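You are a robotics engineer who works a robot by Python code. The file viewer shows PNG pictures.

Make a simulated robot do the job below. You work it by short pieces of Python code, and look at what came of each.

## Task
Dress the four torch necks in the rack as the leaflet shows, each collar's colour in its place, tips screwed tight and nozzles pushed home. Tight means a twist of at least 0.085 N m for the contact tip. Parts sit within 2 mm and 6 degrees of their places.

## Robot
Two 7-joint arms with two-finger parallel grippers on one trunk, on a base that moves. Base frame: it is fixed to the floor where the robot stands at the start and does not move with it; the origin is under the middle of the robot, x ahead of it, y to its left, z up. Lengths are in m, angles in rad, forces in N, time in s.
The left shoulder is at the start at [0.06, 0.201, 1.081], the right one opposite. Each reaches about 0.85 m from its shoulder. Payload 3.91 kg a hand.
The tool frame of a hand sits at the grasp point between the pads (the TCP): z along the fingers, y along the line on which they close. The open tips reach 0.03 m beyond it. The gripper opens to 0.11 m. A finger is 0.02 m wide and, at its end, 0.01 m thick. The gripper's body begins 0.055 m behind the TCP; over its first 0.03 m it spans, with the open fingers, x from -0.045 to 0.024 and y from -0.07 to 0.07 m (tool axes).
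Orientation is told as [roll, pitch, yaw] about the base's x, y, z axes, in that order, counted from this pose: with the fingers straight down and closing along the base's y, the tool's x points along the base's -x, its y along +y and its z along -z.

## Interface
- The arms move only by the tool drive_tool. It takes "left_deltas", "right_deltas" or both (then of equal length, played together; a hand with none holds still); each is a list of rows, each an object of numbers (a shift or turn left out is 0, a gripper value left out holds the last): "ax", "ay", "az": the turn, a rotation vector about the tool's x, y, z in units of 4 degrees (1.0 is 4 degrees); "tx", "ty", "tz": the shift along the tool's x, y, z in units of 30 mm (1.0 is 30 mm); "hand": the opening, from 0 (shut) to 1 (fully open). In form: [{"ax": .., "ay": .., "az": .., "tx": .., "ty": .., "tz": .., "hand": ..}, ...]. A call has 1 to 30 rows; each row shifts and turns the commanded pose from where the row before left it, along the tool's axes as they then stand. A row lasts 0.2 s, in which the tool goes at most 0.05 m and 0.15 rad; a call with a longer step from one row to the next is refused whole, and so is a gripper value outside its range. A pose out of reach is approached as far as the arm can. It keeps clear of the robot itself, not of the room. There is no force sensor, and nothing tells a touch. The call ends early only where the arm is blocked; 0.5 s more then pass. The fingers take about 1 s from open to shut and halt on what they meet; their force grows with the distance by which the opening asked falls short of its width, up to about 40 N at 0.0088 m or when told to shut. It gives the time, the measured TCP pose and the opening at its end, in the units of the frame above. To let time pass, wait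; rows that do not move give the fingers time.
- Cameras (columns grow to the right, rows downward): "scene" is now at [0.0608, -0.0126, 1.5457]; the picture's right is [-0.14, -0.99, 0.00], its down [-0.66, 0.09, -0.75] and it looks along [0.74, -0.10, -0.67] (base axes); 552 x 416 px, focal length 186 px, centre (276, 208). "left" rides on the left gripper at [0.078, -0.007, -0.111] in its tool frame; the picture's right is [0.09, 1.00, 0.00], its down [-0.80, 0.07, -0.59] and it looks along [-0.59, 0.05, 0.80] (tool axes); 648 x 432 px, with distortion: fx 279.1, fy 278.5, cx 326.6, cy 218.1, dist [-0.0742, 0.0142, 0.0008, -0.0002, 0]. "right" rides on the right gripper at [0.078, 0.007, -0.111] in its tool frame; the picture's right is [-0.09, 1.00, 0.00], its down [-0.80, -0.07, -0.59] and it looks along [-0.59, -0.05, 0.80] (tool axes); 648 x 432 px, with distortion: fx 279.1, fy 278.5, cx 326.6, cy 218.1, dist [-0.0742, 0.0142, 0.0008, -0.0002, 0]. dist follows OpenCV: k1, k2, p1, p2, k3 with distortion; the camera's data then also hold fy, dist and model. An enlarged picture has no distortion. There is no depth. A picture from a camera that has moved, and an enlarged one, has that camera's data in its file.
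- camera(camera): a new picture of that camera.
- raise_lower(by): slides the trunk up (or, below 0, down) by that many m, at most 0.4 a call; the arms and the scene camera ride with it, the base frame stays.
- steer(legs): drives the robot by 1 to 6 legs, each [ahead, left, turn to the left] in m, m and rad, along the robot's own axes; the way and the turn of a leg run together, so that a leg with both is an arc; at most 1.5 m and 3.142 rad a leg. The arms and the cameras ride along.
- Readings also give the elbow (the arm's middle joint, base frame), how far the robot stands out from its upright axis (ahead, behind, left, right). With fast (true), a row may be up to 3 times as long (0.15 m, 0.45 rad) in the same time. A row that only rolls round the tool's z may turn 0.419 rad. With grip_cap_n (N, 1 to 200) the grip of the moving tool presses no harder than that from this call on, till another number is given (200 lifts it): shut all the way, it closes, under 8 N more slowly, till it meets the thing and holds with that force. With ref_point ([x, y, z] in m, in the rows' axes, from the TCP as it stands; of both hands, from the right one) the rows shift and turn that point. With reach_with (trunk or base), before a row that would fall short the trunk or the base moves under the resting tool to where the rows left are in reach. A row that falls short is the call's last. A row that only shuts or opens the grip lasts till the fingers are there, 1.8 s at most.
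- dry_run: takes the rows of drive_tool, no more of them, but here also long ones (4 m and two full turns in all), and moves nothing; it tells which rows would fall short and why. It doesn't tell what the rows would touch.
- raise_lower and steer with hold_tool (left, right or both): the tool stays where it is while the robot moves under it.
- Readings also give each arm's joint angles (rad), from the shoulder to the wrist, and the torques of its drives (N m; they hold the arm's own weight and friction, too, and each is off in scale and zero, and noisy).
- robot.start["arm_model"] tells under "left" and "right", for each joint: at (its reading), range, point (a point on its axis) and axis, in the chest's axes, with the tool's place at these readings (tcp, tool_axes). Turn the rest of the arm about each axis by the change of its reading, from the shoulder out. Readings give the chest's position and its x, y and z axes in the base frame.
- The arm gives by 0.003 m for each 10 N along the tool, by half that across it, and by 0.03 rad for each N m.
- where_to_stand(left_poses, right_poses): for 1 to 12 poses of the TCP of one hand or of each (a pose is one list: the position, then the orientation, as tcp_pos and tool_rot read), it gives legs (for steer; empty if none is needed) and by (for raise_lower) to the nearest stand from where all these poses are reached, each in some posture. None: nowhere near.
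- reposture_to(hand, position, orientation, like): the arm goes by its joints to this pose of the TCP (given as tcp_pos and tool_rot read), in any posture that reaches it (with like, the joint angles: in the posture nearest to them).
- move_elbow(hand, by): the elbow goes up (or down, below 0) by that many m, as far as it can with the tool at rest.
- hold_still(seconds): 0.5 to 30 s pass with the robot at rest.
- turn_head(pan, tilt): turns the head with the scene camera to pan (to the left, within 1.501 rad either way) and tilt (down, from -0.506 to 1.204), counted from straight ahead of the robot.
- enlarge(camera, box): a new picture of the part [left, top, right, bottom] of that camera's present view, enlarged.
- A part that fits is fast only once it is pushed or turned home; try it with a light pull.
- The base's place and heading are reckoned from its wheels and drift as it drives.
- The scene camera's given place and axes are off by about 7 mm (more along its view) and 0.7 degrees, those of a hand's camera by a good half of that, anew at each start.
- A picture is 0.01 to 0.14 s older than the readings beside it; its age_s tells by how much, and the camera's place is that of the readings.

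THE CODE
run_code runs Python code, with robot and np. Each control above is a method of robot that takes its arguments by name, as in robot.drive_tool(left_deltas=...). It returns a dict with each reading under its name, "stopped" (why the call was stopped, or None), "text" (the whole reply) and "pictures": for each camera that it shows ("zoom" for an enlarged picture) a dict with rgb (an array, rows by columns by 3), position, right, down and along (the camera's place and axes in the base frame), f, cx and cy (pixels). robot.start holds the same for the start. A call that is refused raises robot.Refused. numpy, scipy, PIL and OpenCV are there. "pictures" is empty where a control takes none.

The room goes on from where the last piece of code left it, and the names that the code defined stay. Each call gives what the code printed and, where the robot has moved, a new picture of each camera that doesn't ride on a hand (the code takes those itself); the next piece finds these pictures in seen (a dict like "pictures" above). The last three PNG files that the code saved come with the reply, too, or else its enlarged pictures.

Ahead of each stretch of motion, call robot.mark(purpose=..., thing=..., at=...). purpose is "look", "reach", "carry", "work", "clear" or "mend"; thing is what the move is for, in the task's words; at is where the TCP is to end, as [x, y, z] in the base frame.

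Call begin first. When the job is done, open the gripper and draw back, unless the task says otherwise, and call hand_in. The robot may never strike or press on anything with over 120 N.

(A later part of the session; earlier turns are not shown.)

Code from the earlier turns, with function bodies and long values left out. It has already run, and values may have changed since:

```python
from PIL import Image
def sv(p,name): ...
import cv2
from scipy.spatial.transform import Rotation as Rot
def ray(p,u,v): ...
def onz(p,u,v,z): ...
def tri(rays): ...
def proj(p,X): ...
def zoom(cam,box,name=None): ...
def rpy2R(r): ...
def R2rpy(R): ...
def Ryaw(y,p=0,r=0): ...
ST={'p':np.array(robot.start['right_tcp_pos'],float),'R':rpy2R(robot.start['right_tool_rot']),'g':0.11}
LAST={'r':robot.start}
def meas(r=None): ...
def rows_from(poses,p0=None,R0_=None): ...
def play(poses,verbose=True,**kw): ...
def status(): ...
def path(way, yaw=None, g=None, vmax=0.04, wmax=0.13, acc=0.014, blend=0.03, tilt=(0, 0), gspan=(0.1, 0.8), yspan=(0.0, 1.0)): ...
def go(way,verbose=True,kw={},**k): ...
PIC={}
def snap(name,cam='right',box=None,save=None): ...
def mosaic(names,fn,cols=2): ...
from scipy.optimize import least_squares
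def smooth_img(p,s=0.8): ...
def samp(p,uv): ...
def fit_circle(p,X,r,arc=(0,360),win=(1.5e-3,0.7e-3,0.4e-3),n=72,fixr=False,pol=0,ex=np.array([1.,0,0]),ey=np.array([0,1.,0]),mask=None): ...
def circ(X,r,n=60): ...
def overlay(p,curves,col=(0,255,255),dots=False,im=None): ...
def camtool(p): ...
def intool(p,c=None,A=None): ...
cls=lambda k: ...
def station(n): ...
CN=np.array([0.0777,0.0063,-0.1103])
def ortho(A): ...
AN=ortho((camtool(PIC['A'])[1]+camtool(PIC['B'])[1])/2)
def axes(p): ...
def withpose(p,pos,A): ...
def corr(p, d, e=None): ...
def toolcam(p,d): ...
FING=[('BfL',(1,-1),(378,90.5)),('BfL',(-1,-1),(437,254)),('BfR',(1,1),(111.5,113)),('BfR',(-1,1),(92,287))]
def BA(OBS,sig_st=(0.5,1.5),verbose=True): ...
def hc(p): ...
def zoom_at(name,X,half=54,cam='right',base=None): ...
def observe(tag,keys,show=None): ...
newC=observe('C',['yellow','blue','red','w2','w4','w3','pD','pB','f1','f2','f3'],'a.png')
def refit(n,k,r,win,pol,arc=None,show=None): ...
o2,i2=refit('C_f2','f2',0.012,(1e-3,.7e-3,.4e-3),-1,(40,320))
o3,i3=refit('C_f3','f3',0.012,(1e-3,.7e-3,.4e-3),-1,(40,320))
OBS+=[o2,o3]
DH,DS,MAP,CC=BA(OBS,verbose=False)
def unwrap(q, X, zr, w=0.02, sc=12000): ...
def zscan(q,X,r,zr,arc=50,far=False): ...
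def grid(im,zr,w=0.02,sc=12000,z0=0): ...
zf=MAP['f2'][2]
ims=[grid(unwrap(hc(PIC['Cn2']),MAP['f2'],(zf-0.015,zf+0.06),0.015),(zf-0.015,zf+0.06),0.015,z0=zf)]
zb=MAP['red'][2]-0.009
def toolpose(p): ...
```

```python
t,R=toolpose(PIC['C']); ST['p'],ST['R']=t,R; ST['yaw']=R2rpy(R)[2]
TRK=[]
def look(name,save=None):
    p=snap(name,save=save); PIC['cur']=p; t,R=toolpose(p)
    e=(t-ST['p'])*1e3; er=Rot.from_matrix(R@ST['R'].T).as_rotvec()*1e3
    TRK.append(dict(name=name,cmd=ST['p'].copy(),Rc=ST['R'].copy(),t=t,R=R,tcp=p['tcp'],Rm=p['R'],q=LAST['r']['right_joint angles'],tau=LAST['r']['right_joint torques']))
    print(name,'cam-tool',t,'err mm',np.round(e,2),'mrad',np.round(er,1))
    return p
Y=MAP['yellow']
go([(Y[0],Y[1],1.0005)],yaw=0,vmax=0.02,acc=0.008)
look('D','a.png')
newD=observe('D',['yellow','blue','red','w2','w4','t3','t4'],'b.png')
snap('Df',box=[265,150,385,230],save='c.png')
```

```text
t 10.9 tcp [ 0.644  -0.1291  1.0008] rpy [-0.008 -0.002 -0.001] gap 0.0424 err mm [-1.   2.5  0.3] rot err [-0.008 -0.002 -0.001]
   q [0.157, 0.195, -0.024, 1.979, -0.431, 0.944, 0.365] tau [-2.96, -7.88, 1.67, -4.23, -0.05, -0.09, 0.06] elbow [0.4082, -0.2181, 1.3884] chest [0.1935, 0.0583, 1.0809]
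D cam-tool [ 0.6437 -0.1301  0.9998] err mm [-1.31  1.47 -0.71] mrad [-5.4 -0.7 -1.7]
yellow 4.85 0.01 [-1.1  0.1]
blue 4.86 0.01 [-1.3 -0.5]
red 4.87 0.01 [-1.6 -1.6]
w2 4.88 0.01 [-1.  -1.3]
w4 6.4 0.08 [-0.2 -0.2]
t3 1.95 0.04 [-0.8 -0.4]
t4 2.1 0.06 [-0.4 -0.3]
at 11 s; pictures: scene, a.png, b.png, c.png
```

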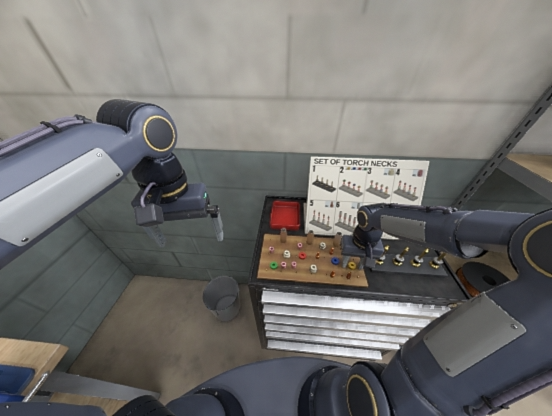

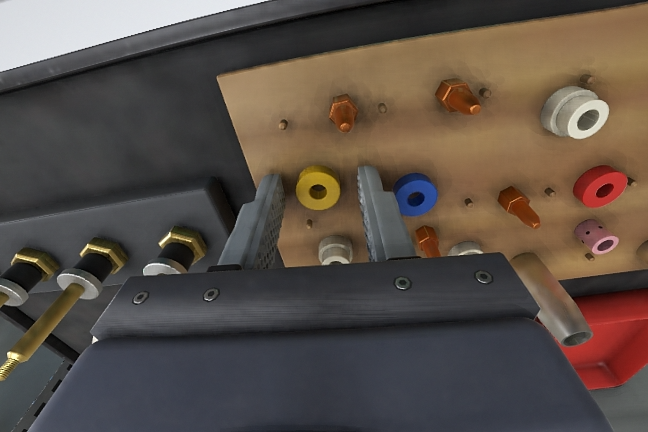

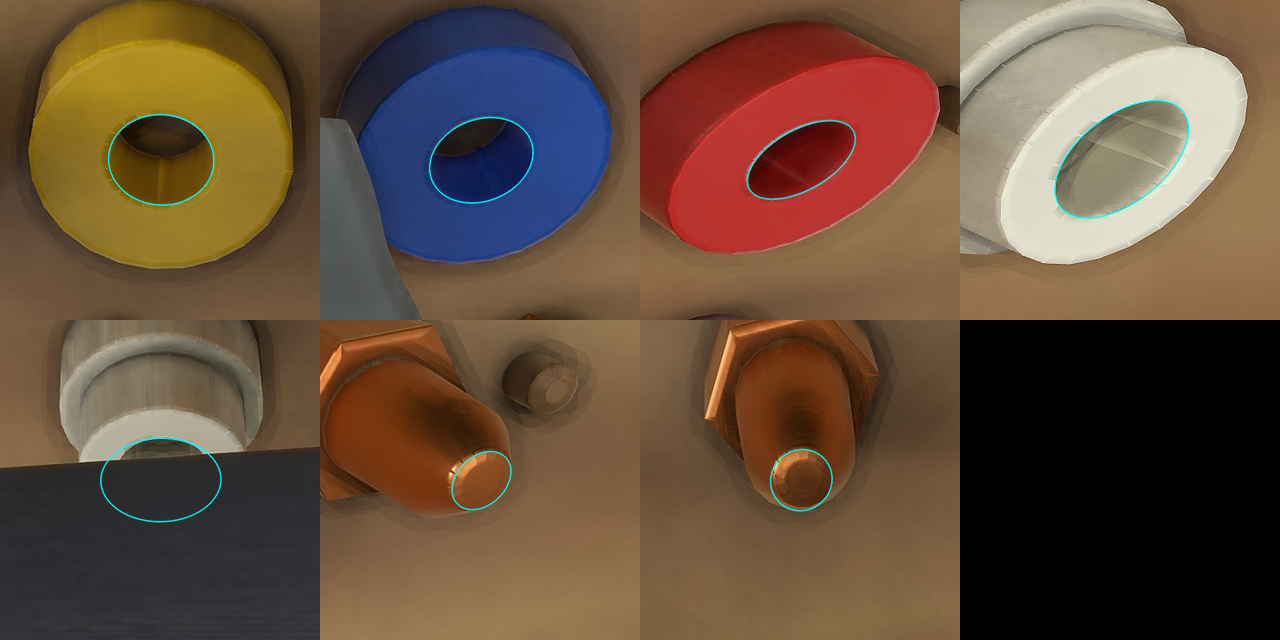

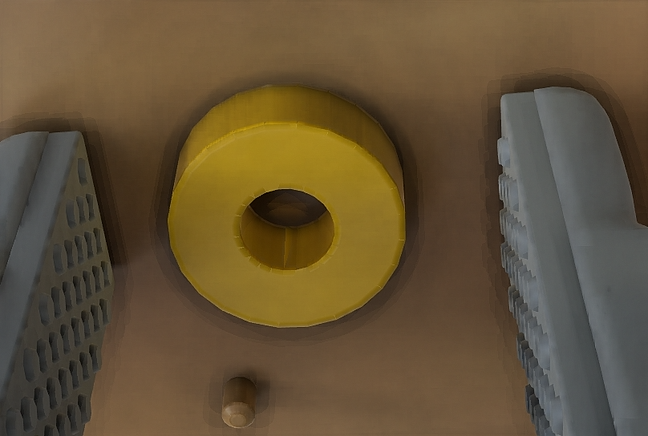

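```python
OBS+=[o for o in newD if o[0] in('yellow','blue','red','w2')]
FING+=[('Df',(1,-1),(80.5,130.5)),('Df',(1,1),(500,94))]
DH,DS,MAP,CC=BA(OBS)
def tc(p): return toolcam(p,DH)
t,R=toolpose(PIC['D'])
f=fit_circle(tc(PIC['D_yellow']),R.T@(MAP['yellow']-t),0.005,win=(3e-3,1.5e-3,.7e-3,.35e-3),pol=1); print(f['X'],f['r'],R.T@(MAP['yellow']-t))
for k in ['yellow','f1','f2','f3','f4','s1']: print(k,MAP[k])
snap('SD',cam='scene',box=[355,170,447,239],save='a.png')
```

```text
hand [ 4.0641 -2.5303  0.5318 -3.5781 -0.954   6.6267] [0.401  0.4645 0.4332 2.4539 2.2743 1.5826]
scene [-0.8839 -2.4648 14.4579  2.7711 -7.7084 -0.4513]
fing [-0.3583 -0.0298] rms 0.4785652417086087
H[0.5558, -0.1494, 1.2683] [-0.28 -0.05  0.2  -0.4   0.75  0.88]
H[0.5659, -0.1231, 1.11] [ 0.19  0.08  0.33  0.54 -0.62 -0.75]
H[0.5691, -0.1267, 1.1557] [ 0.05 -0.04 -0.63 -0.21 -0.25 -0.06]
{'c': (np.float64(975.2), np.float64(1.2), np.float64(4.92)), 'f': (np.float64(1006.6), np.float64(1.2), np.float64(12.0)), 'p': (np.float64(984.3), np.float64(1.2), np.float64(4.92)), 's': (np.float64(1059.6), np.float64(1.0), np.float64(1.7)), 't': (np.float64(995.8), np.float64(1.5), np.float64(2.0)), 'w': (np.float64(984.0), np.float64(1.2), np.float64(4.93)), 'z': (np.float64(1027.6), np.float64(1.3), np.float64(8.8))}
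[-0.0012 -0.0014  0.0246] 0.004909600634095241 [-0.0016 -0.0014  0.0246]
yellow [ 0.6453 -0.1316  0.9752]
f1 [ 0.6736 -0.2209  1.0066]
f2 [ 0.6776 -0.2804  1.0066]
f3 [ 0.682  -0.3399  1.0066]
f4 [ 0.686  -0.3995  1.0066]
s1 [ 0.6736 -0.2209  1.0596]
at 11 s; pictures: a.png
```

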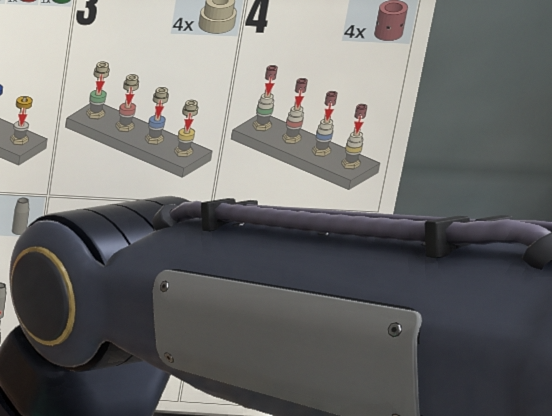

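```python
def nudge(d,n=1,g=None,dR=None):
    out=[]
    for k in range(1,n+1):
        R=ST['R'] if dR is None else Rot.from_rotvec(np.array(dR)*k/n).as_matrix()@ST['R']
        out.append((ST['p']+np.array(d)*k/n,R,g))
    return out
ps=nudge([0.0012,-0.0012,-0.0014],g=0.036); ps.append((ps[-1][0],ps[-1][1],0.0))
play(ps,grip_cap_n=20)
look('E')
def held(tag,Xt,r=0.005,pol=1,show=None,arc=(0,360)):
    b=tc(PIC['cur']); uv=proj(b,Xt)[0]
    p=snap(tag+'_held',box=[uv[0]-54,uv[1]-36,uv[0]+54,uv[1]+36]); q=tc(p)
    f=fit_circle(q,Xt,r,win=(3e-3,1.5e-3,.7e-3,.35e-3),pol=pol,arc=arc)
    f['im']=overlay(q,[circ(f['X'],f['r'])]); f['o']=q['position']
    if show: Image.fromarray(f['im']).save(show)
    print('held',f['X']*1e3,'r',round(f['r']*1e3,3),'med',round(f['med'],3))
    return f
h=held('E',np.array([0,0,0.0232]),show='a.png')
newE=observe('E',['blue','red','w2'])
```

```text
t 12.2 tcp [ 0.6453 -0.1313  1.0001] rpy [-0.004  0.005  0.006] gap 0.0228 err mm [-0.9  1.5  1. ] rot err [-0.004  0.005  0.006]
   q [0.162, 0.201, -0.024, 1.972, -0.428, 0.948, 0.349] tau [-2.72, -7.66, 1.43, -4.53, -0.04, -0.12, 0.03] elbow [0.406, -0.2175, 1.3874] chest [0.1935, 0.0583, 1.0809]
E cam-tool [ 0.6463 -0.1321  0.9998] err mm [0.13 0.67 0.74] mrad [-4.8  3.8  3.9]
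held [-0.0539  0.0019 23.2   ] r 4.874 med 0.021
blue 4.94 0.01 [ 1.2 -0.8]
red 4.96 0.01 [ 1.4 -0.7]
w2 4.96 0.01 [ 1.3 -0.7]
at 12 s; pictures: scene, a.png
```

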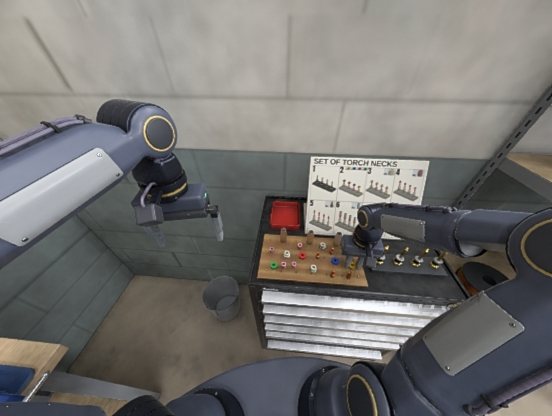

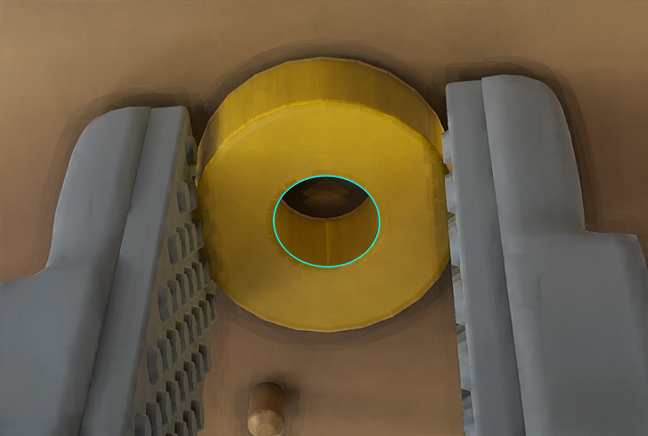

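```python
OBS+=newE
F=MAP['f4']
robot.mark(purpose='carry',thing='yellow collar',at=[F[0],F[1],F[2]+0.034])
p=ST['p']
go([(p[0],p[1],1.112),(F[0],F[1],1.112),(F[0],F[1],1.100)],yaw=0,blend=0.05)
look('F','a.png')
h=held('F',np.array([0,0,0.0240]))
newF=observe('F',['f4','f3','f2','f1','s3','s2','s1'],'b.png')
snap('Ff',box=[255,100,399,220]); mosaic([h['im'],'Ff'],'c.png')
```

```text
t 15.2 tcp [ 0.6858 -0.395   1.1021] rpy [-0.004  0.005  0.006] gap 0.0229 err mm [-0.2  4.5  2.1] rot err [-0.004  0.005  0.006]
   q [0.55, 0.248, -0.293, 1.29, -0.175, 1.356, -0.522] tau [-2.62, -11.91, 0.68, -5.45, -0.12, -0.11, 0.07] elbow [0.418, -0.2452, 1.3763] chest [0.1936, 0.0578, 1.0809]
F cam-tool [ 0.6867 -0.3968  1.1009] err mm [0.71 2.67 0.93] mrad [-5.6  2.6  3.6]
held [-0.5263 -0.0222 24.    ] r 4.895 med 0.02
f4 11.79 0.04 [ 1.7 -1. ]
f3 11.84 0.04 [ 1.7 -0.9]
f2 11.9 0.03 [ 1.9 -0.7]
f1 11.94 0.04 [ 1.8 -0.3]
s3 1.46 0.05 [-0.1 -0.8]
s2 1.78 0.06 [ 1.  -0.6]
s1 1.34 0.08 [-0. -1.]
at 15 s; pictures: scene, a.png, b.png, c.png
```

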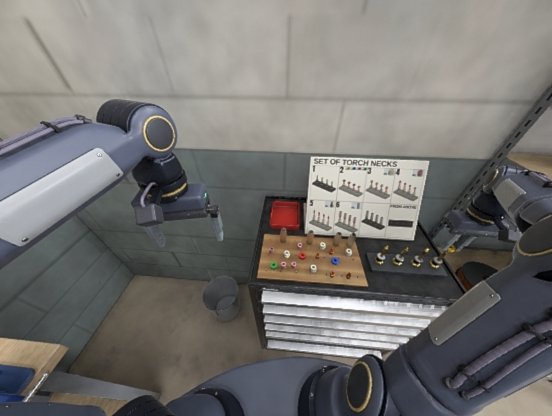

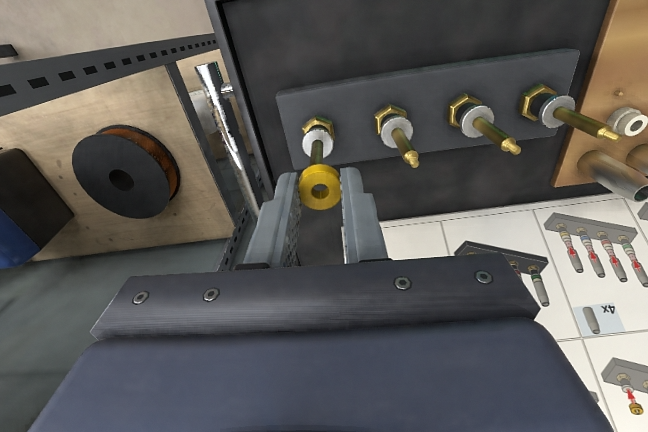

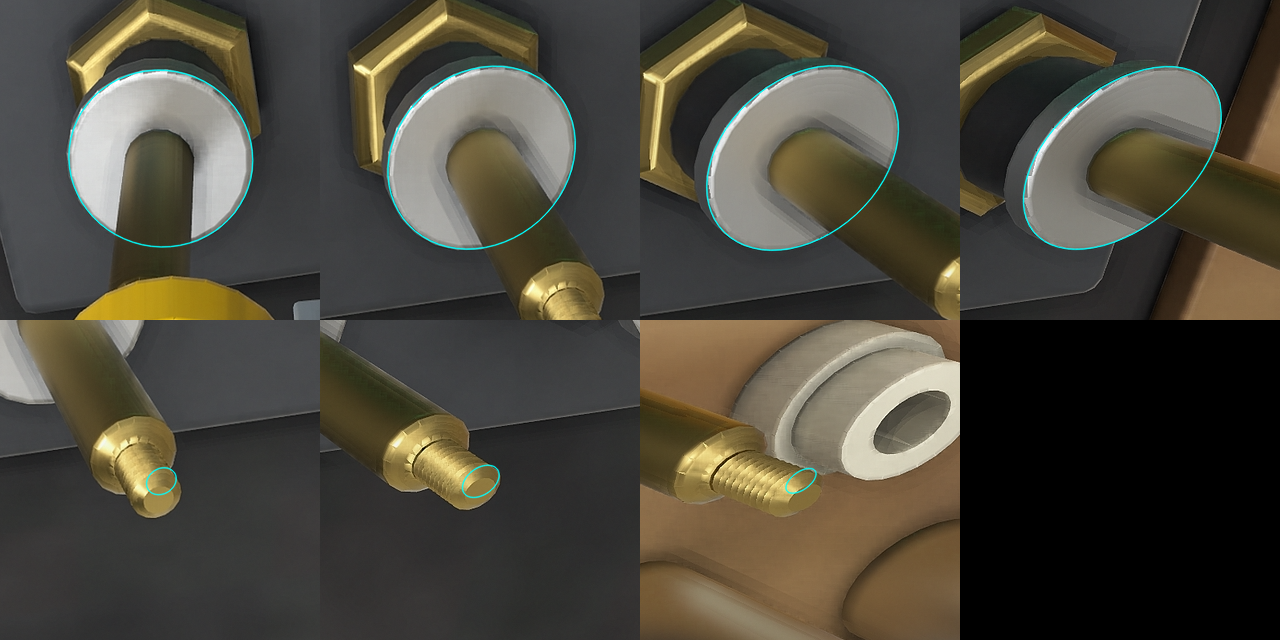

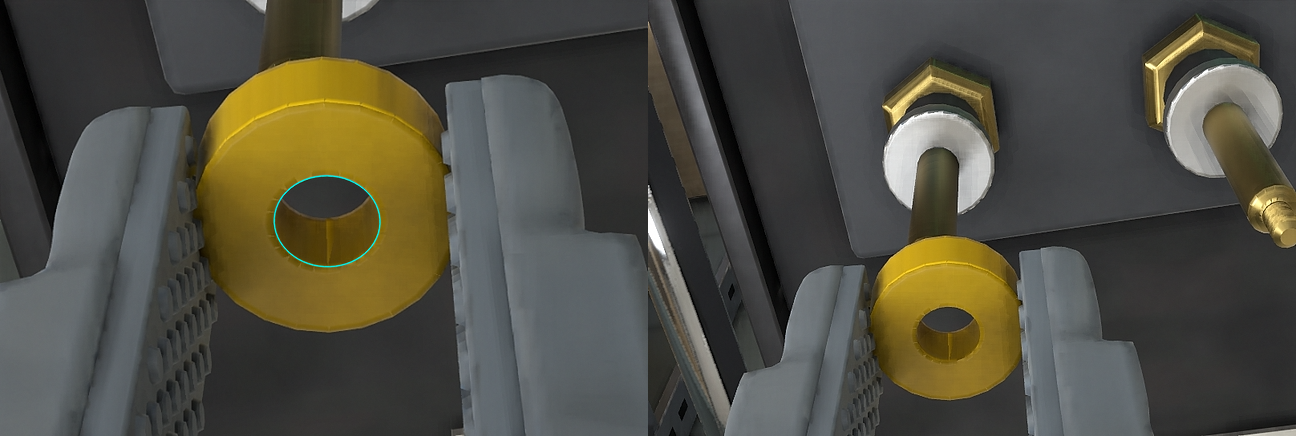

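```python
snap('SF1',cam='scene',box=[332,168,424,237]);snap('SF2',cam='scene',box=[300,150,430,248]);snap('SF3',cam='scene',box=[355,195,425,248]); mosaic(['SF1','SF2','SF3'],'a.png')
OBS+=[o for o in newF if o[0][0]=='f']
DH,DS,MAP,CC=BA(OBS)
ims=[]
for k in ['s3','s2','s1']:
    q=hc(PIC['F_'+k]); q=withpose(q,CC['F_f4']['position'],axes(CC['F_f4']))
    X=MAP[k]; Fk=MAP['f'+k[1]]
    ims.append(overlay(q,[X[None],circ(X,0.0016),circ(Fk+[0,0,0.0432],0.0045),circ(Fk+[0,0,0.0004],0.0045)]))
mosaic(ims,'b.png')
for k in ['f1','f2','f3','f4','s1']: print(k,MAP[k])
q=CC['B3']; print([onz(q,*uv,MAP['f1'][2]-0.026) for uv in [(94,172),(590,80),(620,225),(182,293)]])
```

```text
hand [ 4.033  -2.5965  0.5238 -3.9585 -0.6281  5.3952] [0.2856 0.4504 0.4344 2.3409 1.6012 1.4294]
scene [-1.4759 -2.4206 13.7639  3.2422 -7.3969 -1.7731]
fing [-0.3557 -0.0287] rms 0.49487486807855346
H[0.5558, -0.1494, 1.2683] [-0.06 -0.2   0.56 -0.62  0.12  0.76]
H[0.5659, -0.1231, 1.11] [ 0.6  -0.08  0.37  0.31 -0.81 -1.17]
H[0.569, -0.1256, 1.1104] [-0.55  0.49 -0.18  0.52  0.21  1.21]
H[0.5691, -0.1267, 1.1557] [ 0.46 -0.2  -0.52 -0.38 -0.52 -0.21]
H[0.6093, -0.3902, 1.2114] [-0.45  0.05 -0.16 -0.36  0.84  0.35]
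{'c': (np.float64(974.9), np.float64(0.9), np.float64(4.93)), 'f': (np.float64(1006.4), np.float64(0.7), np.float64(12.0)), 'p': (np.float64(983.9), np.float64(0.9), np.float64(4.93)), 's': (np.float64(1059.5), np.float64(0.7), np.float64(1.7)), 't': (np.float64(995.5), np.float64(1.3), np.float64(2.0)), 'w': (np.float64(983.7), np.float64(0.8), np.float64(4.94)), 'z': (np.float64(1027.5), np.float64(1.1), np.float64(8.8))}
f1 [ 0.6744 -0.2214  1.0064]
f2 [ 0.6787 -0.2811  1.0064]
f3 [ 0.683  -0.3408  1.0064]
f4 [ 0.6872 -0.4006  1.0064]
s1 [ 0.6744 -0.2214  1.0595]
[array([ 0.6523, -0.4229,  0.9804]), array([ 0.634 , -0.1924,  0.9804]), array([ 0.7022, -0.1905,  0.9804]), array([ 0.7187, -0.4192,  0.9804])]
at 15 s; pictures: a.png, b.png
```

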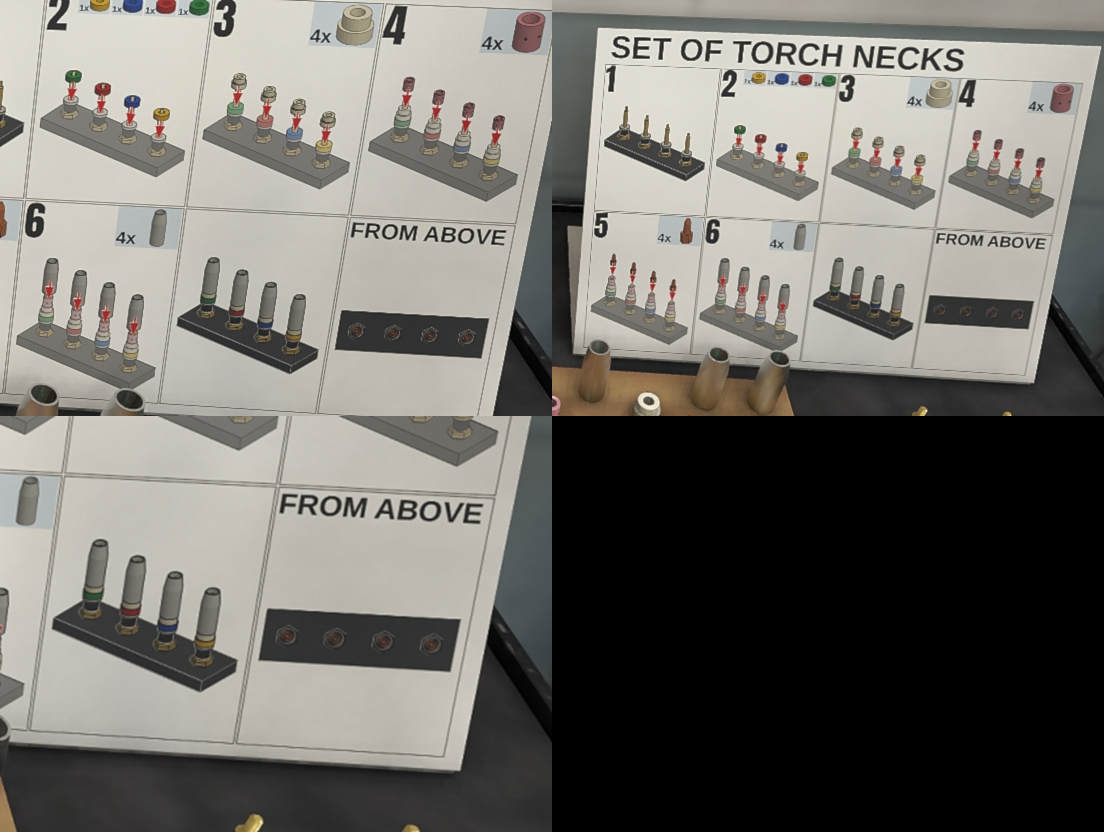

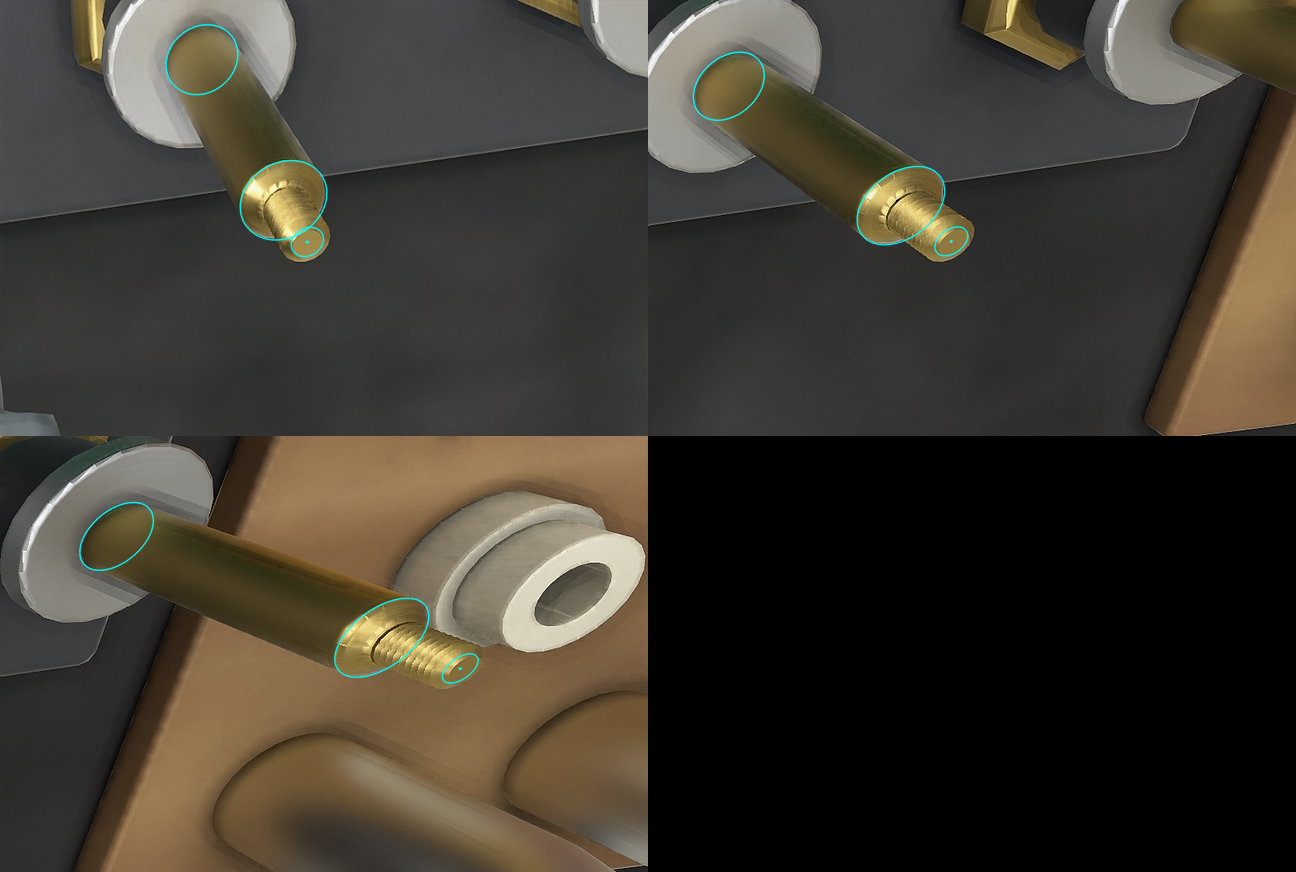

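```python
def tool_from(q):
    c=toolcam(q,DH); R=axes(q)@axes(c).T; return q['position']-R@c['position'],R
FEAT={}  # name -> (centre, radius, kind)
for k in MAP:
    if cls(k) in 'cpw': FEAT[k]=(MAP[k].copy(),0.00493,'hole')
    if cls(k)=='f': FEAT[k]=(MAP[k].copy(),0.01185,'flange')
def visible(q,X,r,gap):
    uv=proj(q,circ(X,r,12))
    if (uv[:,0]<5).any() or (uv[:,0]>642).any() or (uv[:,1]<5).any(): return False
    if ((np.array(X)-q['position'])@q['along'])<0.03: return False
    inb=(uv[:,0]>90)&(uv[:,0]<540)&(uv[:,1]>275-(uv[:,0]-130)*0.066)
    return not inb.any() and not (uv[:,1]>320).any()
def locate(tag,keys=None,show=None,nmax=6,verbose=True):
    p=PIC['cur']; q0=hc(p); t0,_=toolpose(p)
    keys=keys or sorted([k for k in FEAT if visible(q0,FEAT[k][0],FEAT[k][1],0)],key=lambda k:np.linalg.norm((FEAT[k][0]-t0)[:2]))[:nmax+3]
    pics={k:zoom_at(tag+'_'+k,FEAT[k][0]) for k in keys}; e=np.zeros(6)
    for it in range(2):
        ob=[];ims=[]
        for k in keys:
            X,r,kind=FEAT[k]; q=corr(pics[k],DH,e); d=X-q['position']; az=np.degrees(np.arctan2(d[1],d[0]))
            arc={'hole':(0,360),'flange':(az+40,az+320),'ring':(az+60,az+300),'rim':(0,360)}[kind]
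            f=fit_circle(q,X,r,arc=arc,win=(2.5e-3,1.2e-3,0.7e-3,0.35e-3) if it==0 else (0.7e-3,0.35e-3),pol={'hole':1,'flange':-1}.get(kind,0))
            if f is None: continue
            ok=f['med']<0.055 and abs(f['r']/r-1)<0.03
            uv=proj(q,f['X'])[0]
            if ok: ob.append((k,uv,f['r']/abs(d[2]),f['med']))
            if it==1 and show:
                im=overlay(q,[circ(f['X'],f['r'])],col=(0,255,255) if ok else (255,0,0)); u=int(np.clip(uv[0]-160,0,328)); v=int(np.clip(uv[1]-160,0,im.shape[0]-320)); ims.append(im[v:v+320,u:u+320])
        def res(e):
            out=[e[:3]/0.8,e[3:]/2.0]
            for k,uv,ar,_ in ob:
                q=corr(pics[k],DH,e); X,r,kind=FEAT[k]
                out.append((proj(q,X)[0]-uv)/1.0); out.append([(ar*(q['position'][2]-X[2])/r-1)/(0.004 if kind=='hole' else 0.008)])
            return np.concatenate(out)
        s=least_squares(res,e,loss='soft_l1'); e=s.x
    if show and ims: mosaic(ims,show,4)
    q=corr(p,DH,e); t,R=tool_from(q); p['e']=e; p['t']=t; p['Rt']=R; p['ob']=[(o[0],tag+'_'+o[0],o[1],o[2],0.8) for o in ob]
    TRK[-1].update(tv=t,Rv=R)
    if verbose: print(tag,'seen',[o[0] for o in ob],'rms',round(float(np.sqrt(np.mean(s.fun[6:]**2))),2) if ob else None,'e',np.round(e,1),'\n   tool',t,'err mm',np.round((t-ST['p'])*1e3,2),'mrad',np.round(Rot.from_matrix(R@ST['R'].T).as_rotvec()*1e3,1))
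    return t,R
def held3(tag,z,r=0.00493,**k):
    f=held(tag,np.array([0,0,z]),r=r,**k); Xr=f['o']+(f['X']-f['o'])*r/f['r']
    print('   by size',Xr*1e3); return f['X'],Xr
t,R=locate('F')
Xa,Xr=held3('F',0.0248)
Xh=(Xa+Xr)/2; bot=t+R@(Xh+[0,0,0.009]); d=MAP['f4']-bot; print('bottom',bot,'off mm',d*1e3)
zs=MAP['s4'][2]
ps=nudge([d[0],d[1],-0.001]); q=ps[-1][0]; dz=(zs-0.004)-(bot[2]-0.001)
ps+=[(q+[0,0,dz*u],ST['R'],None) for u in (0.3,0.75,1.0)]
play(ps); look('G'); t,R=locate('G'); Xa,Xr=held3('G',0.0248,show='a.png')
bot=t+R@(Xh+[0,0,0.009]); print('bottom',bot,'off mm',(MAP['f4']-bot)*1e3)
```

```text
F seen ['f4', 'f3', 'f2', 'f1'] rms 0.4 e [-0.5  0.  -0.2 -0.2  0.5  0.2] 
   tool [ 0.6861 -0.3968  1.1007] err mm [0.11 2.7  0.68] mrad [-5.8  3.1  3.8]
held [-0.9841 -0.0654 24.8   ] r 4.919 med 0.021
   by size [-1.1662 -0.0894 25.1026]
bottom [ 0.6871 -0.3971  1.0667] off mm [  0.0607  -3.5027 -60.3609]
t 16.3 tcp [ 0.6868 -0.402   1.0901] rpy [-0.004  0.005  0.006] gap 0.0229 err mm [0.7 1.  1.3] rot err [-0.004  0.005  0.006]
   q [0.565, 0.265, -0.297, 1.297, -0.164, 1.328, -0.534] tau [-2.44, -11.65, 0.67, -5.65, 0.0, -0.13, -0.01] elbow [0.4258, -0.2479, 1.371] chest [0.1937, 0.0578, 1.0809]
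G cam-tool [ 0.6877 -0.4008  1.0897] err mm [1.57 2.22 0.91] mrad [-4.3  4.3  5. ]
G seen ['f4', 'f3', 'f2', 'f1'] rms 0.48 e [-0.1 -0.6 -0.1 -0.8  0.  -1.3] 
   tool [ 0.6875 -0.4016  1.0896] err mm [1.42 1.46 0.83] mrad [-5.1  4.3  3.7]
held [-0.9976 -0.0844 24.8   ] r 4.933 med 0.022
   by size [-0.9414 -0.077  24.7066]
bottom [ 0.6884 -0.4018  1.0557] off mm [ -1.2625   1.2211 -49.2924]
at 16 s; pictures: scene, a.png
```

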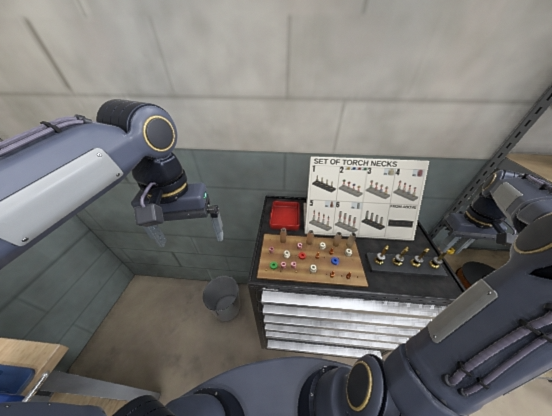

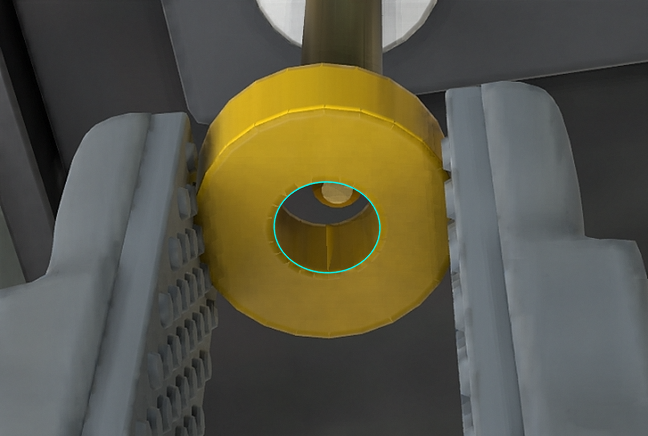

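```python
d=MAP['f4']-bot
ps=nudge([d[0],d[1],-0.001]); q=ps[-1][0]
ps+=[(q+[0,0,-z],ST['R'],None) for z in (0.002,0.005,0.009,0.012)]
play(ps); look('H'); t,R=locate('H'); Xa,Xr=held3('H',0.0248,show='a.png')
bot=t+R@(Xh+[0,0,0.009]); print('bottom',bot,'off mm',(MAP['f4']-bot)*1e3)
```

```text
t 17.7 tcp [ 0.6858 -0.4006  1.0793] rpy [-0.002  0.005  0.006] gap 0.0229 err mm [1.  1.2 3.5] rot err [-0.002  0.005  0.006]
   q [0.571, 0.272, -0.298, 1.325, -0.161, 1.293, -0.538] tau [-1.82, -11.79, 0.27, -5.67, -0.33, -0.35, 0.02] elbow [0.4263, -0.2509, 1.3692] chest [0.1936, 0.058, 1.0809]
H cam-tool [ 0.6858 -0.4013  1.0789] err mm [0.96 0.45 3.13] mrad [-3.6  4.1  5.9]
H seen ['f4', 'f3', 'f2', 'f1'] rms 0.42 e [ 0.6  0.7 -1.3 -0.  -0.5 -1.7] 
   tool [ 0.6864 -0.4008  1.0776] err mm [1.63 0.98 1.83] mrad [-3.7  3.6  4.3]
held [-1.0138 -0.0875 24.8   ] r 4.945 med 0.028
   by size [-0.7631 -0.0545 24.3836]
bottom [ 0.6874 -0.401   1.0436] off mm [ -0.232    0.4303 -37.2879]
at 18 s; pictures: scene, a.png
```

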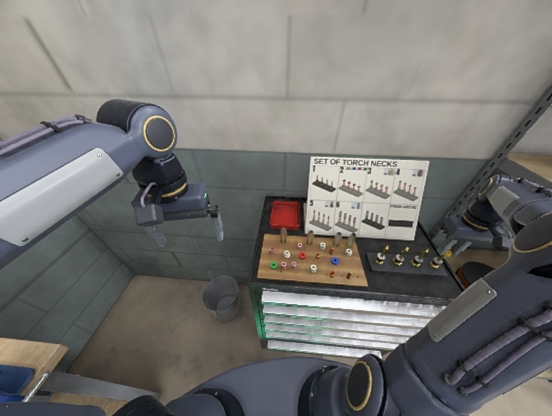

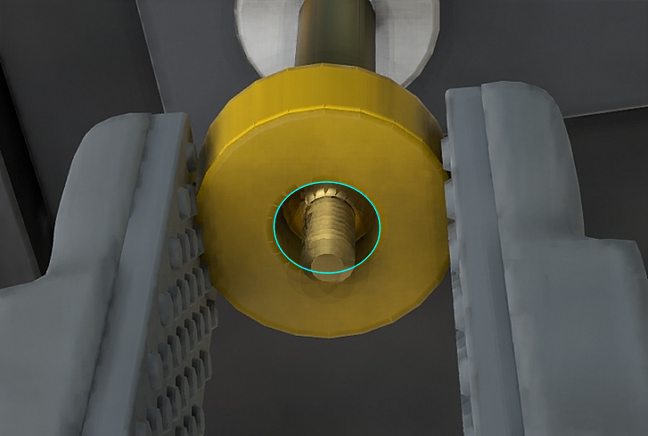

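```python
p=ST['p']
go([p+[-0.0005,0.0004,-0.0362]],vmax=0.008,acc=0.004)
look('I'); t,R=locate('I'); Xa,Xr=held3('I',0.0248,show='a.png')
bot=t+R@(Xh+[0,0,0.009]); print('bottom',bot,'off mm',(MAP['f4']-bot)*1e3)
sv(PIC['I'],'b.png')
```

```text
t 19.2 tcp [ 0.685  -0.4004  1.0411] rpy [-0.002  0.005  0.006] gap 0.0229 err mm [0.7 1.  1.5] rot err [-0.002  0.005  0.006]
   q [0.59, 0.307, -0.302, 1.395, -0.15, 1.187, -0.543] tau [-1.69, -11.5, 0.45, -5.56, -0.27, -0.11, 0.02] elbow [0.4358, -0.2506, 1.3654] chest [0.1937, 0.0578, 1.0809]
I cam-tool [ 0.686  -0.3998  1.0413] err mm [1.68 1.59 1.75] mrad [-4.9  3.9  5.7]
I seen ['f4', 'f3', 'f2'] rms 1.1 e [ 0.5 -0.5 -1.3 -0.2 -0.4  0.3] 
   tool [ 0.6866 -0.4003  1.0401] err mm [2.25 1.09 0.5 ] mrad [-5.2  3.4  6. ]
held [-1.2438 -0.4581 24.8   ] r 5.344 med 0.059
   by size [ 4.9797  0.3884 14.4895]
bottom [ 0.6875 -0.4005  1.0061] off mm [-0.3582 -0.037   0.2404]
at 19 s; pictures: scene, a.png, b.png
```

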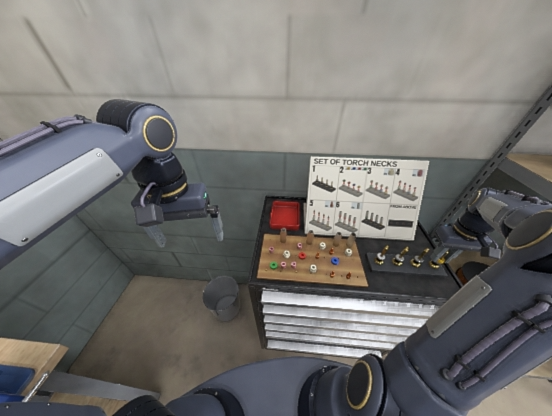

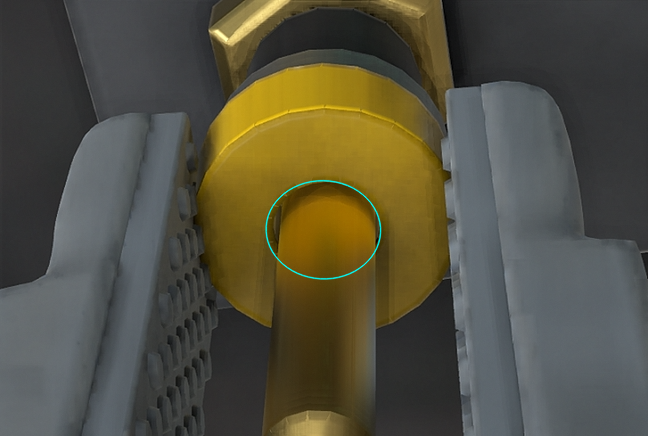

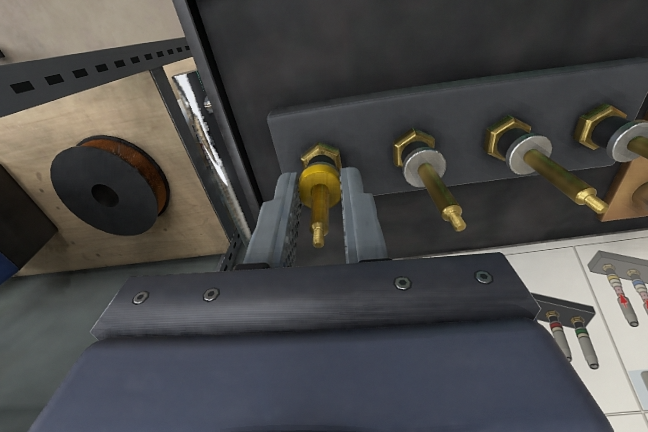

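```python
ZB=MAP['blue'][2]-0.009
pg={'B1':[(75,165),(249,132),(429,99),(615,64),(106,377),(258,353),(415,326),(577,300)],'B2':[(61,142),(239,108),(425,74),(618,38),(26,358),(180,333),(504,280)],'B5':[(235,222),(530,180)]}
P=np.array([onz(CC[n],*uv,ZB+0.006) for n in pg for uv in pg[n]])[:,:2]
th=0.07; U=np.array([[np.cos(th),np.sin(th)],[-np.sin(th),np.cos(th)]]); print(np.round((P-P[0])@U.T*1e3,1))
ij=np.round((P-P[0])@U.T/[0.06,0.05]); G,*_=np.linalg.lstsq(np.c_[ij,np.ones(len(P))],P,rcond=None); print(G,np.abs(np.c_[ij,np.ones(len(P))]@G-P).max())
PEG=np.array([[i,j,1]for i in range(3) for j in range(7)])@G
q=tc(PIC['Df'])
for uv in [(500,94),(535,89),(580,88),(610,105),(637,222),(647,224)]:
    o,d=ray(q,*uv); print(uv,(o+d*(0.0097-o[0])/d[0])*1e3)
q=tc(PIC['BfR'])
for uv in [(112,113),(190,115),(305,245),(385,255),(520,400)]:
    o,d=ray(q,*uv); print(uv,(o+d*(0.0097-o[0])/d[0])*1e3)
OR={'c':0.0125,'w':0.012,'p':0.008,'t':0.0066,'z':0.0116}; HT={'c':0.009,'w':0.018,'p':0.018,'t':0.030,'z':0.062}
order=['blue','red','green','w4','w3','w2','w1','pD','pB','pA','pC','t4','t2','t3','t1','z4','z3','z2','z1']
def clearance(k,yaw,opening,tipz,left):
    c=MAP[k][:2]; ex=np.array([np.cos(yaw),np.sin(yaw)]); ey=np.array([-ex[1],ex[0]]); best=(9,None)
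    obs=[(j,MAP[j][:2],OR[cls(j)],HT[cls(j)]) for j in left if j!=k]+[('peg',p,0.002,0.0065) for p in PEG if np.linalg.norm(p-c)>0.004]
    for j,p,r,h in obs:
        if h<tipz-0.001: continue
        th=0.011 if h-tipz<0.014 else 0.021
        a=abs((p-c)@ex); b=abs((p-c)@ey)
        d=np.hypot(max(a-0.0105,0),max(b-opening/2-th,0.004-b,0))-r
        if d<best[0]: best=(d,j)
    return best
for i,k in enumerate(order):
    op,tz={'c':(0.036,0.002),'w':(0.034,0.009),'p':(0.028,0.007),'t':(0.024,0.003),'z':(0.036,0.02)}[cls(k)]
    print(k,MAP[k][:2],[(y,int(clearance(k,np.radians(y),op,tz,order[i:])[0]*1e3),clearance(k,np.radians(y),op,tz,order[i:])[1]) for y in (-60,-45,-30,-15,0,15,30,45,60)])
```

```text
[[  0.    0. ]
 [ -0.2  49.7]
 [ -0.2  99.4]
 [ -0.3 148.8]
 [ 64.1   0.1]
 [ 64.3  49.6]
 [ 63.8  99.2]
 [ 64.  148.8]
 [ -0.3 148.9]
 [ -0.6 198.4]
 [ -0.5 248.4]
 [ -0.6 298.3]
 [ 63.7 148.8]
 [ 63.7 198.5]
 [ 63.6 298. ]
 [127.9 198.6]
 [128.2 298.9]]
[[ 0.0641  0.0046]
 [-0.0036  0.0496]
 [ 0.6082 -0.1458]] 0.0006592123335261435
(500, 94) [ 9.7    21.4193 29.7822]
(535, 89) [ 9.7    25.0044 30.2315]
(580, 88) [ 9.7    29.4638 29.6066]
(610, 105) [ 9.7    31.8423 25.3982]
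(637, 222) [ 9.7    30.8503  3.2975]
(647, 224) [ 9.7    31.6347  2.8418]
(112, 113) [ 9.7    54.9239 30.1511]
(190, 115) [ 9.7    61.6651 28.3789]
(305, 245) [ 9.7    63.3224  3.7538]
(385, 255) [ 9.7    68.6859  1.2839]
(520, 400) [  9.7     69.8016 -18.8412]
blue [ 0.6558 -0.0767] [(-60, -6, 't2'), (-45, 0, 't2'), (-30, 3, 'peg'), (-15, 3, 'peg'), (0, 0, 'peg'), (15, -2, 'peg'), (30, -2, 'peg'), (45, -2, 'peg'), (60, -2, 'peg')]
red [0.6595 0.0369] [(-60, -8, 'pD'), (-45, 0, 'pD'), (-30, -1, 'peg'), (-15, -2, 'peg'), (0, -2, 'peg'), (15, -2, 'peg'), (30, -2, 'peg'), (45, 0, 'peg'), (60, 4, 'peg')]
green [0.6055 0.1311] [(-60, 5, 'peg'), (-45, 0, 'peg'), (-30, 0, 'pA'), (-15, -6, 'pA'), (0, -8, 'pA'), (15, -8, 'pA'), (30, -4, 'pA'), (45, -2, 'peg'), (60, -2, 'peg')]
w4 [ 0.6972 -0.126 ] [(-60, 2, 'z3'), (-45, 4, 'z3'), (-30, 2, 'z3'), (-15, 5, 'z3'), (0, 14, 'z3'), (15, 13, 'z4'), (30, 7, 'z4'), (45, -1, 'z4'), (60, -9, 'z4')]
w3 [ 0.7114 -0.0345] [(-60, 0, 't2'), (-45, -6, 't2'), (-30, -6, 't2'), (-15, -4, 't2'), (0, 0, 'z2'), (15, 6, 'z2'), (30, 6, 'z3'), (45, 6, 'z3'), (60, 5, 't1')]
w2 [ 0.6123 -0.0017] [(-60, 21, 't1'), (-45, 21, 't3'), (-30, 16, 't3'), (-15, 17, 't3'), (0, 16, 't3'), (15, 18, 't3'), (30, 20, 't1'), (45, 11, 't1'), (60, 7, 't1')]
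w1 [0.6551 0.0922] [(-60, 11, 'pA'), (-45, 12, 'pB'), (-30, 11, 'pB'), (-15, 15, 'pB'), (0, 20, 'pC'), (15, 19, 'pC'), (30, 19, 'pA'), (45, 12, 'pA'), (60, 9, 'pA')]
pD [0.6963 0.0488] [(-60, 1, 'peg'), (-45, 0, 'peg'), (-30, 3, 'peg'), (-15, 9, 'peg'), (0, 8, 'z2'), (15, 0, 'z2'), (30, 0, 'z2'), (45, 0, 'z2'), (60, 0, 'z2')]
pB [0.6149 0.0635] [(-60, -2, 'peg'), (-45, -2, 'peg'), (-30, 0, 'peg'), (-15, 0, 'pA'), (0, 1, 'pA'), (15, 1, 'pA'), (30, 0, 'pA'), (45, 1, 'pA'), (60, 7, 'peg')]
pA [0.6086 0.0977] [(-60, 0, 'peg'), (-45, 3, 'peg'), (-30, 5, 'peg'), (-15, 7, 'peg'), (0, 5, 'peg'), (15, 3, 'peg'), (30, 1, 'peg'), (45, -2, 'peg'), (60, -2, 'peg')]
pC [0.6638 0.1485] [(-60, 0, 'peg'), (-45, 2, 'peg'), (-30, 3, 'peg'), (-15, 1, 'peg'), (0, 0, 'peg'), (15, -2, 'peg'), (30, -2, 'peg'), (45, -2, 'peg'), (60, -2, 'peg')]
t4 [ 0.6036 -0.1152] [(-60, 3, 'peg'), (-45, 0, 'peg'), (-30, -2, 'peg'), (-15, -2, 'peg'), (0, -2, 'peg'), (15, -2, 'peg'), (30, -2, 'peg'), (45, 1, 'peg'), (60, 4, 'peg')]
t2 [ 0.6898 -0.0658] [(-60, 6, 'peg'), (-45, 8, 'peg'), (-30, 7, 'peg'), (-15, 6, 'peg'), (0, 8, 'peg'), (15, 7, 'peg'), (30, 6, 'z3'), (45, 2, 'z3'), (60, 3, 'z3')]
t3 [ 0.6005 -0.063 ] [(-60, 1, 'peg'), (-45, -1, 'peg'), (-30, -2, 'peg'), (-15, -2, 'peg'), (0, -2, 'peg'), (15, -2, 'peg'), (30, -2, 'peg'), (45, 0, 'peg'), (60, 1, 'peg')]
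t1 [ 0.664  -0.0165] [(-60, 9, 'peg'), (-45, 6, 'peg'), (-30, 1, 'peg'), (-15, -2, 'peg'), (0, 0, 'peg'), (15, -1, 'peg'), (30, -2, 'peg'), (45, 2, 'peg'), (60, 7, 'peg')]
z4 [ 0.7372 -0.1363] [(-60, 22, 'z3'), (-45, 15, 'z3'), (-30, 6, 'z3'), (-15, -1, 'z3'), (0, 0, 'z3'), (15, -1, 'z3'), (30, 1, 'z3'), (45, 10, 'z3'), (60, 19, 'z3')]
z3 [ 0.7337 -0.0865] [(-60, 67, 'z2'), (-45, 58, 'z2'), (-30, 51, 'z2'), (-15, 48, 'z2'), (0, 49, 'z2'), (15, 48, 'z2'), (30, 49, 'z2'), (45, 54, 'z2'), (60, 62, 'z2')]
z2 [0.7272 0.0134] [(-60, 68, 'z1'), (-45, 58, 'z1'), (-30, 51, 'z1'), (-15, 48, 'z1'), (0, 49, 'z1'), (15, 48, 'z1'), (30, 49, 'z1'), (45, 54, 'z1'), (60, 62, 'z1')]
z1 [0.7203 0.1132] [(-60, 9000, None), (-45, 9000, None), (-30, 9000, None), (-15, 9000, None), (0, 9000, None), (15, 9000, None), (30, 9000, None), (45, 9000, None), (60, 9000, None)]
at 19 s; pictures: none, as the robot has not moved
```

```python
ZF=MAP['f1'][2]+0.0004
NECK={i:MAP['f%d'%i][:2].copy() for i in (1,2,3,4)}
ONB=set(order); STACK={1:[],2:[],3:[],4:['c']}
def obstacles(skip=()):
    o=[]
    for k in ONB:
        if k in skip: continue
        if cls(k)=='t': o+=[(k,MAP[k][:2],0.0066,ZB+0.012),(k,MAP[k][:2],0.0042,ZB+0.030)]
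        else: o.append((k,MAP[k][:2],OR[cls(k)],ZB+HT[cls(k)]))
    o+=[('peg',p,0.002,ZB+0.0062) for p in PEG if all(np.linalg.norm(p-MAP[k][:2])>0.004 for k in skip if k in MAP)]
    for i,c in NECK.items():
        n='n%d'%i
        if n in skip: continue
        o+=[(n,c,0.012,ZF),(n,c,0.0045,ZF+0.044),(n,c,0.0025,ZF+0.053)]
        for s in STACK[i]: o.append((n,c)+{'c':(0.0125,ZF+0.009),'w':(0.012,ZF+0.027),'p':(0.008,ZF+0.045),'t':(0.0066,ZF+0.079),'z':(0.0116,ZF+0.084)}[s])
    return o
def clear_at(p,yaw,gap,obs,load=None):
    ex=np.array([np.cos(yaw),np.sin(yaw)]); ey=np.array([-ex[1],ex[0]]); best=(9,None)
    C=np.array([o[1] for o in obs])-p[:2]; r=np.array([o[2] for o in obs]); top=np.array([o[3] for o in obs])
    a=C@ex; b=np.abs(C@ey); D=[]
    for (x0,x1,y0,y1,zb) in [(-0.0105,0.0105,gap/2,gap/2+0.0105,-0.030),(-0.0115,0.0115,gap/2,gap/2+0.016,-0.004),(-0.024,0.045,0,0.07,0.055),(-0.105,0,0,0.04,0.085)]:
        h=np.hypot(np.maximum(np.maximum(x0-a,a-x1),0),np.maximum(np.maximum(y0-b,b-y1),0))-r; v=p[2]+zb-top
        D.append(np.where((h>0)&(v>0),np.hypot(h,v),np.maximum(h,v)))
    if load:
        h=np.linalg.norm(C,axis=1)-load[0]-r; v=p[2]-load[1]-top; D.append(np.where((h>0)&(v>0),np.hypot(h,v),np.maximum(h,v)))
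    D=np.min(D,0); i=D.argmin(); return D[i],obs[i][0]
def check(ps,skip=(),load=None,gap=None):
    obs=obstacles(skip); out={}; prev=(ST['p'],ST['R'],ST['g']); g=ST['g']
    for q,Q,gg in ps:
        g1=g if gg is None else gg
        for u in np.linspace(0.125,1,8):
            y=R2rpy(prev[1])[2]+u*Rot.from_matrix(Q@prev[1].T).as_rotvec()[2]
            d,n=clear_at(prev[0]+(q-prev[0])*u,y,gap or g+(g1-g)*u,obs,load); out[n]=min(out.get(n,9),d)
        prev=(q,Q,g1); g=g1
    return {n:round(float(d)*1e3,1) for n,d in sorted(out.items(),key=lambda t:t[1])[:4]}
def bestyaw(k,op,tipz,rng=(-100,101,5)):
    obs=obstacles((k,)); return [(y,round(float(clear_at(np.r_[MAP[k][:2],ZB+tipz+0.03],np.radians(y),op,obs)[0])*1e3,1)) for y in range(*rng)]
for k in ['blue','red','green']: print(k,bestyaw(k,0.034,0.0025))
def relabel(dp,dr):
    ST['p']=ST['p']+np.array(dp); ST['R']=Rot.from_rotvec(dr).as_matrix()@ST['R']; ST['yaw']=ST['yaw']+dr[2]
relabel([0.001,0.0012,0.0008],[-0.0045,0.003,0.004])
robot.mark(purpose='clear',thing='yellow collar',at=[*NECK[4],1.11])
play(nudge([0,0,0],g=0.034),verbose=False)
B=MAP['blue']; p=ST['p']
ps=path([(p[0],p[1],1.112),(B[0],B[1],1.112),(B[0],B[1],ZB+0.033)],yaw=np.radians(-22),blend=0.05,yspan=(0.2,0.8))
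c=check(ps,skip=('blue',)); print(len(ps),c)
if min(c.values())>2:
    robot.mark(purpose='reach',thing='blue collar',at=[B[0],B[1],ZB+0.033])
    play(ps); ST['yaw']=ST['yaw_next']
    del FEAT['yellow']; FEAT['f4']=(np.r_[NECK[4],ZF+0.0086],0.01243,'ring')
    look('J','a.png'); t,R=locate('J',show='b.png'); print(R.T@(B-t)*1e3)
```

```text
blue [(-100, 0.6), (-95, -1.5), (-90, -1.5), (-85, -1.5), (-80, -1.5), (-75, -1.5), (-70, -1.5), (-65, -1.5), (-60, -1.5), (-55, -1.5), (-50, -1.5), (-45, 0.6), (-40, 2.4), (-35, 4.4), (-30, 5.2), (-25, 5.8), (-20, 6.2), (-15, 6.3), (-10, 4.6), (-5, 2.9), (0, 1.2), (5, -0.6), (10, -2.0), (15, -2.0), (20, -2.0), (25, -2.0), (30, -2.0), (35, -2.0), (40, -2.0), (45, -2.0), (50, -2.0), (55, -2.0), (60, -2.0), (65, -2.0), (70, -2.0), (75, -1.1), (80, 0.6), (85, -1.5), (90, -1.5), (95, -1.5), (100, -1.5)]
red [(-100, 2.1), (-95, 1.3), (-90, 1.4), (-85, 2.2), (-80, 2.8), (-75, 3.1), (-70, 3.2), (-65, 2.9), (-60, 2.3), (-55, 1.5), (-50, 1.3), (-45, 1.9), (-40, 2.4), (-35, 0.6), (-30, -1.1), (-25, -2.0), (-20, -2.0), (-15, -2.0), (-10, -2.0), (-5, -2.0), (0, -2.0), (5, -2.0), (10, -2.0), (15, -2.0), (20, -2.0), (25, -2.0), (30, -2.0), (35, -2.0), (40, -0.5), (45, 1.2), (50, 3.0), (55, 4.7), (60, 6.4), (65, 7.9), (70, 5.6), (75, 3.6), (80, 2.1), (85, 1.3), (90, 1.4), (95, 2.2), (100, 2.8)]
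green [(-100, 4.6), (-95, 6.4), (-90, 8.1), (-85, 9.7), (-80, 11.2), (-75, 11.5), (-70, 9.5), (-65, 7.3), (-60, 5.0), (-55, 2.8), (-50, 1.3), (-45, 1.7), (-40, 2.4), (-35, 2.9), (-30, 0.9), (-25, -1.4), (-20, -3.2), (-15, -3.9), (-10, -3.2), (-5, -2.5), (0, -2.1), (5, -2.0), (10, -2.1), (15, -2.4), (20, -3.1), (25, -3.8), (30, -3.4), (35, -1.9), (40, -1.7), (45, -1.7), (50, -1.9), (55, -2.0), (60, -2.0), (65, -1.7), (70, 0.5), (75, 2.6), (80, 4.6), (85, 6.4), (90, 8.1), (95, 9.7), (100, 11.2)]
15 {'n4': 4.1, 'peg': 6.1, 't2': 11.7, 'n3': 15.5}
t 23.4 tcp [ 0.6565 -0.0754  1.0004] rpy [-0.003  0.    -0.38 ] gap 0.0336 err mm [0.7 1.3 1.5] rot err [-0.003  0.001  0.004]
   q [0.017, 0.283, -0.024, 1.93, -0.429, 0.96, 0.888] tau [-3.04, -8.0, 1.76, -4.3, -0.09, -0.11, 0.05] elbow [0.4303, -0.2006, 1.3865] chest [0.1936, 0.0584, 1.0809]
J cam-tool [ 0.657  -0.0763  1.0006] err mm [1.17 0.31 1.76] mrad [-2.8 -1.6  3.2]
J seen ['blue', 'w3', 'w2', 'red', 'pD'] rms 1.15 e [-1.   0.3 -0.2  0.8 -1.4 -0.9] 
   tool [ 0.6561 -0.0761  1.0005] err mm [0.31 0.6  1.63] mrad [-2.1 -3.1  2.3]
[ 0.1529 -0.65   25.6311]
at 23 s; pictures: scene, a.png, b.png
```

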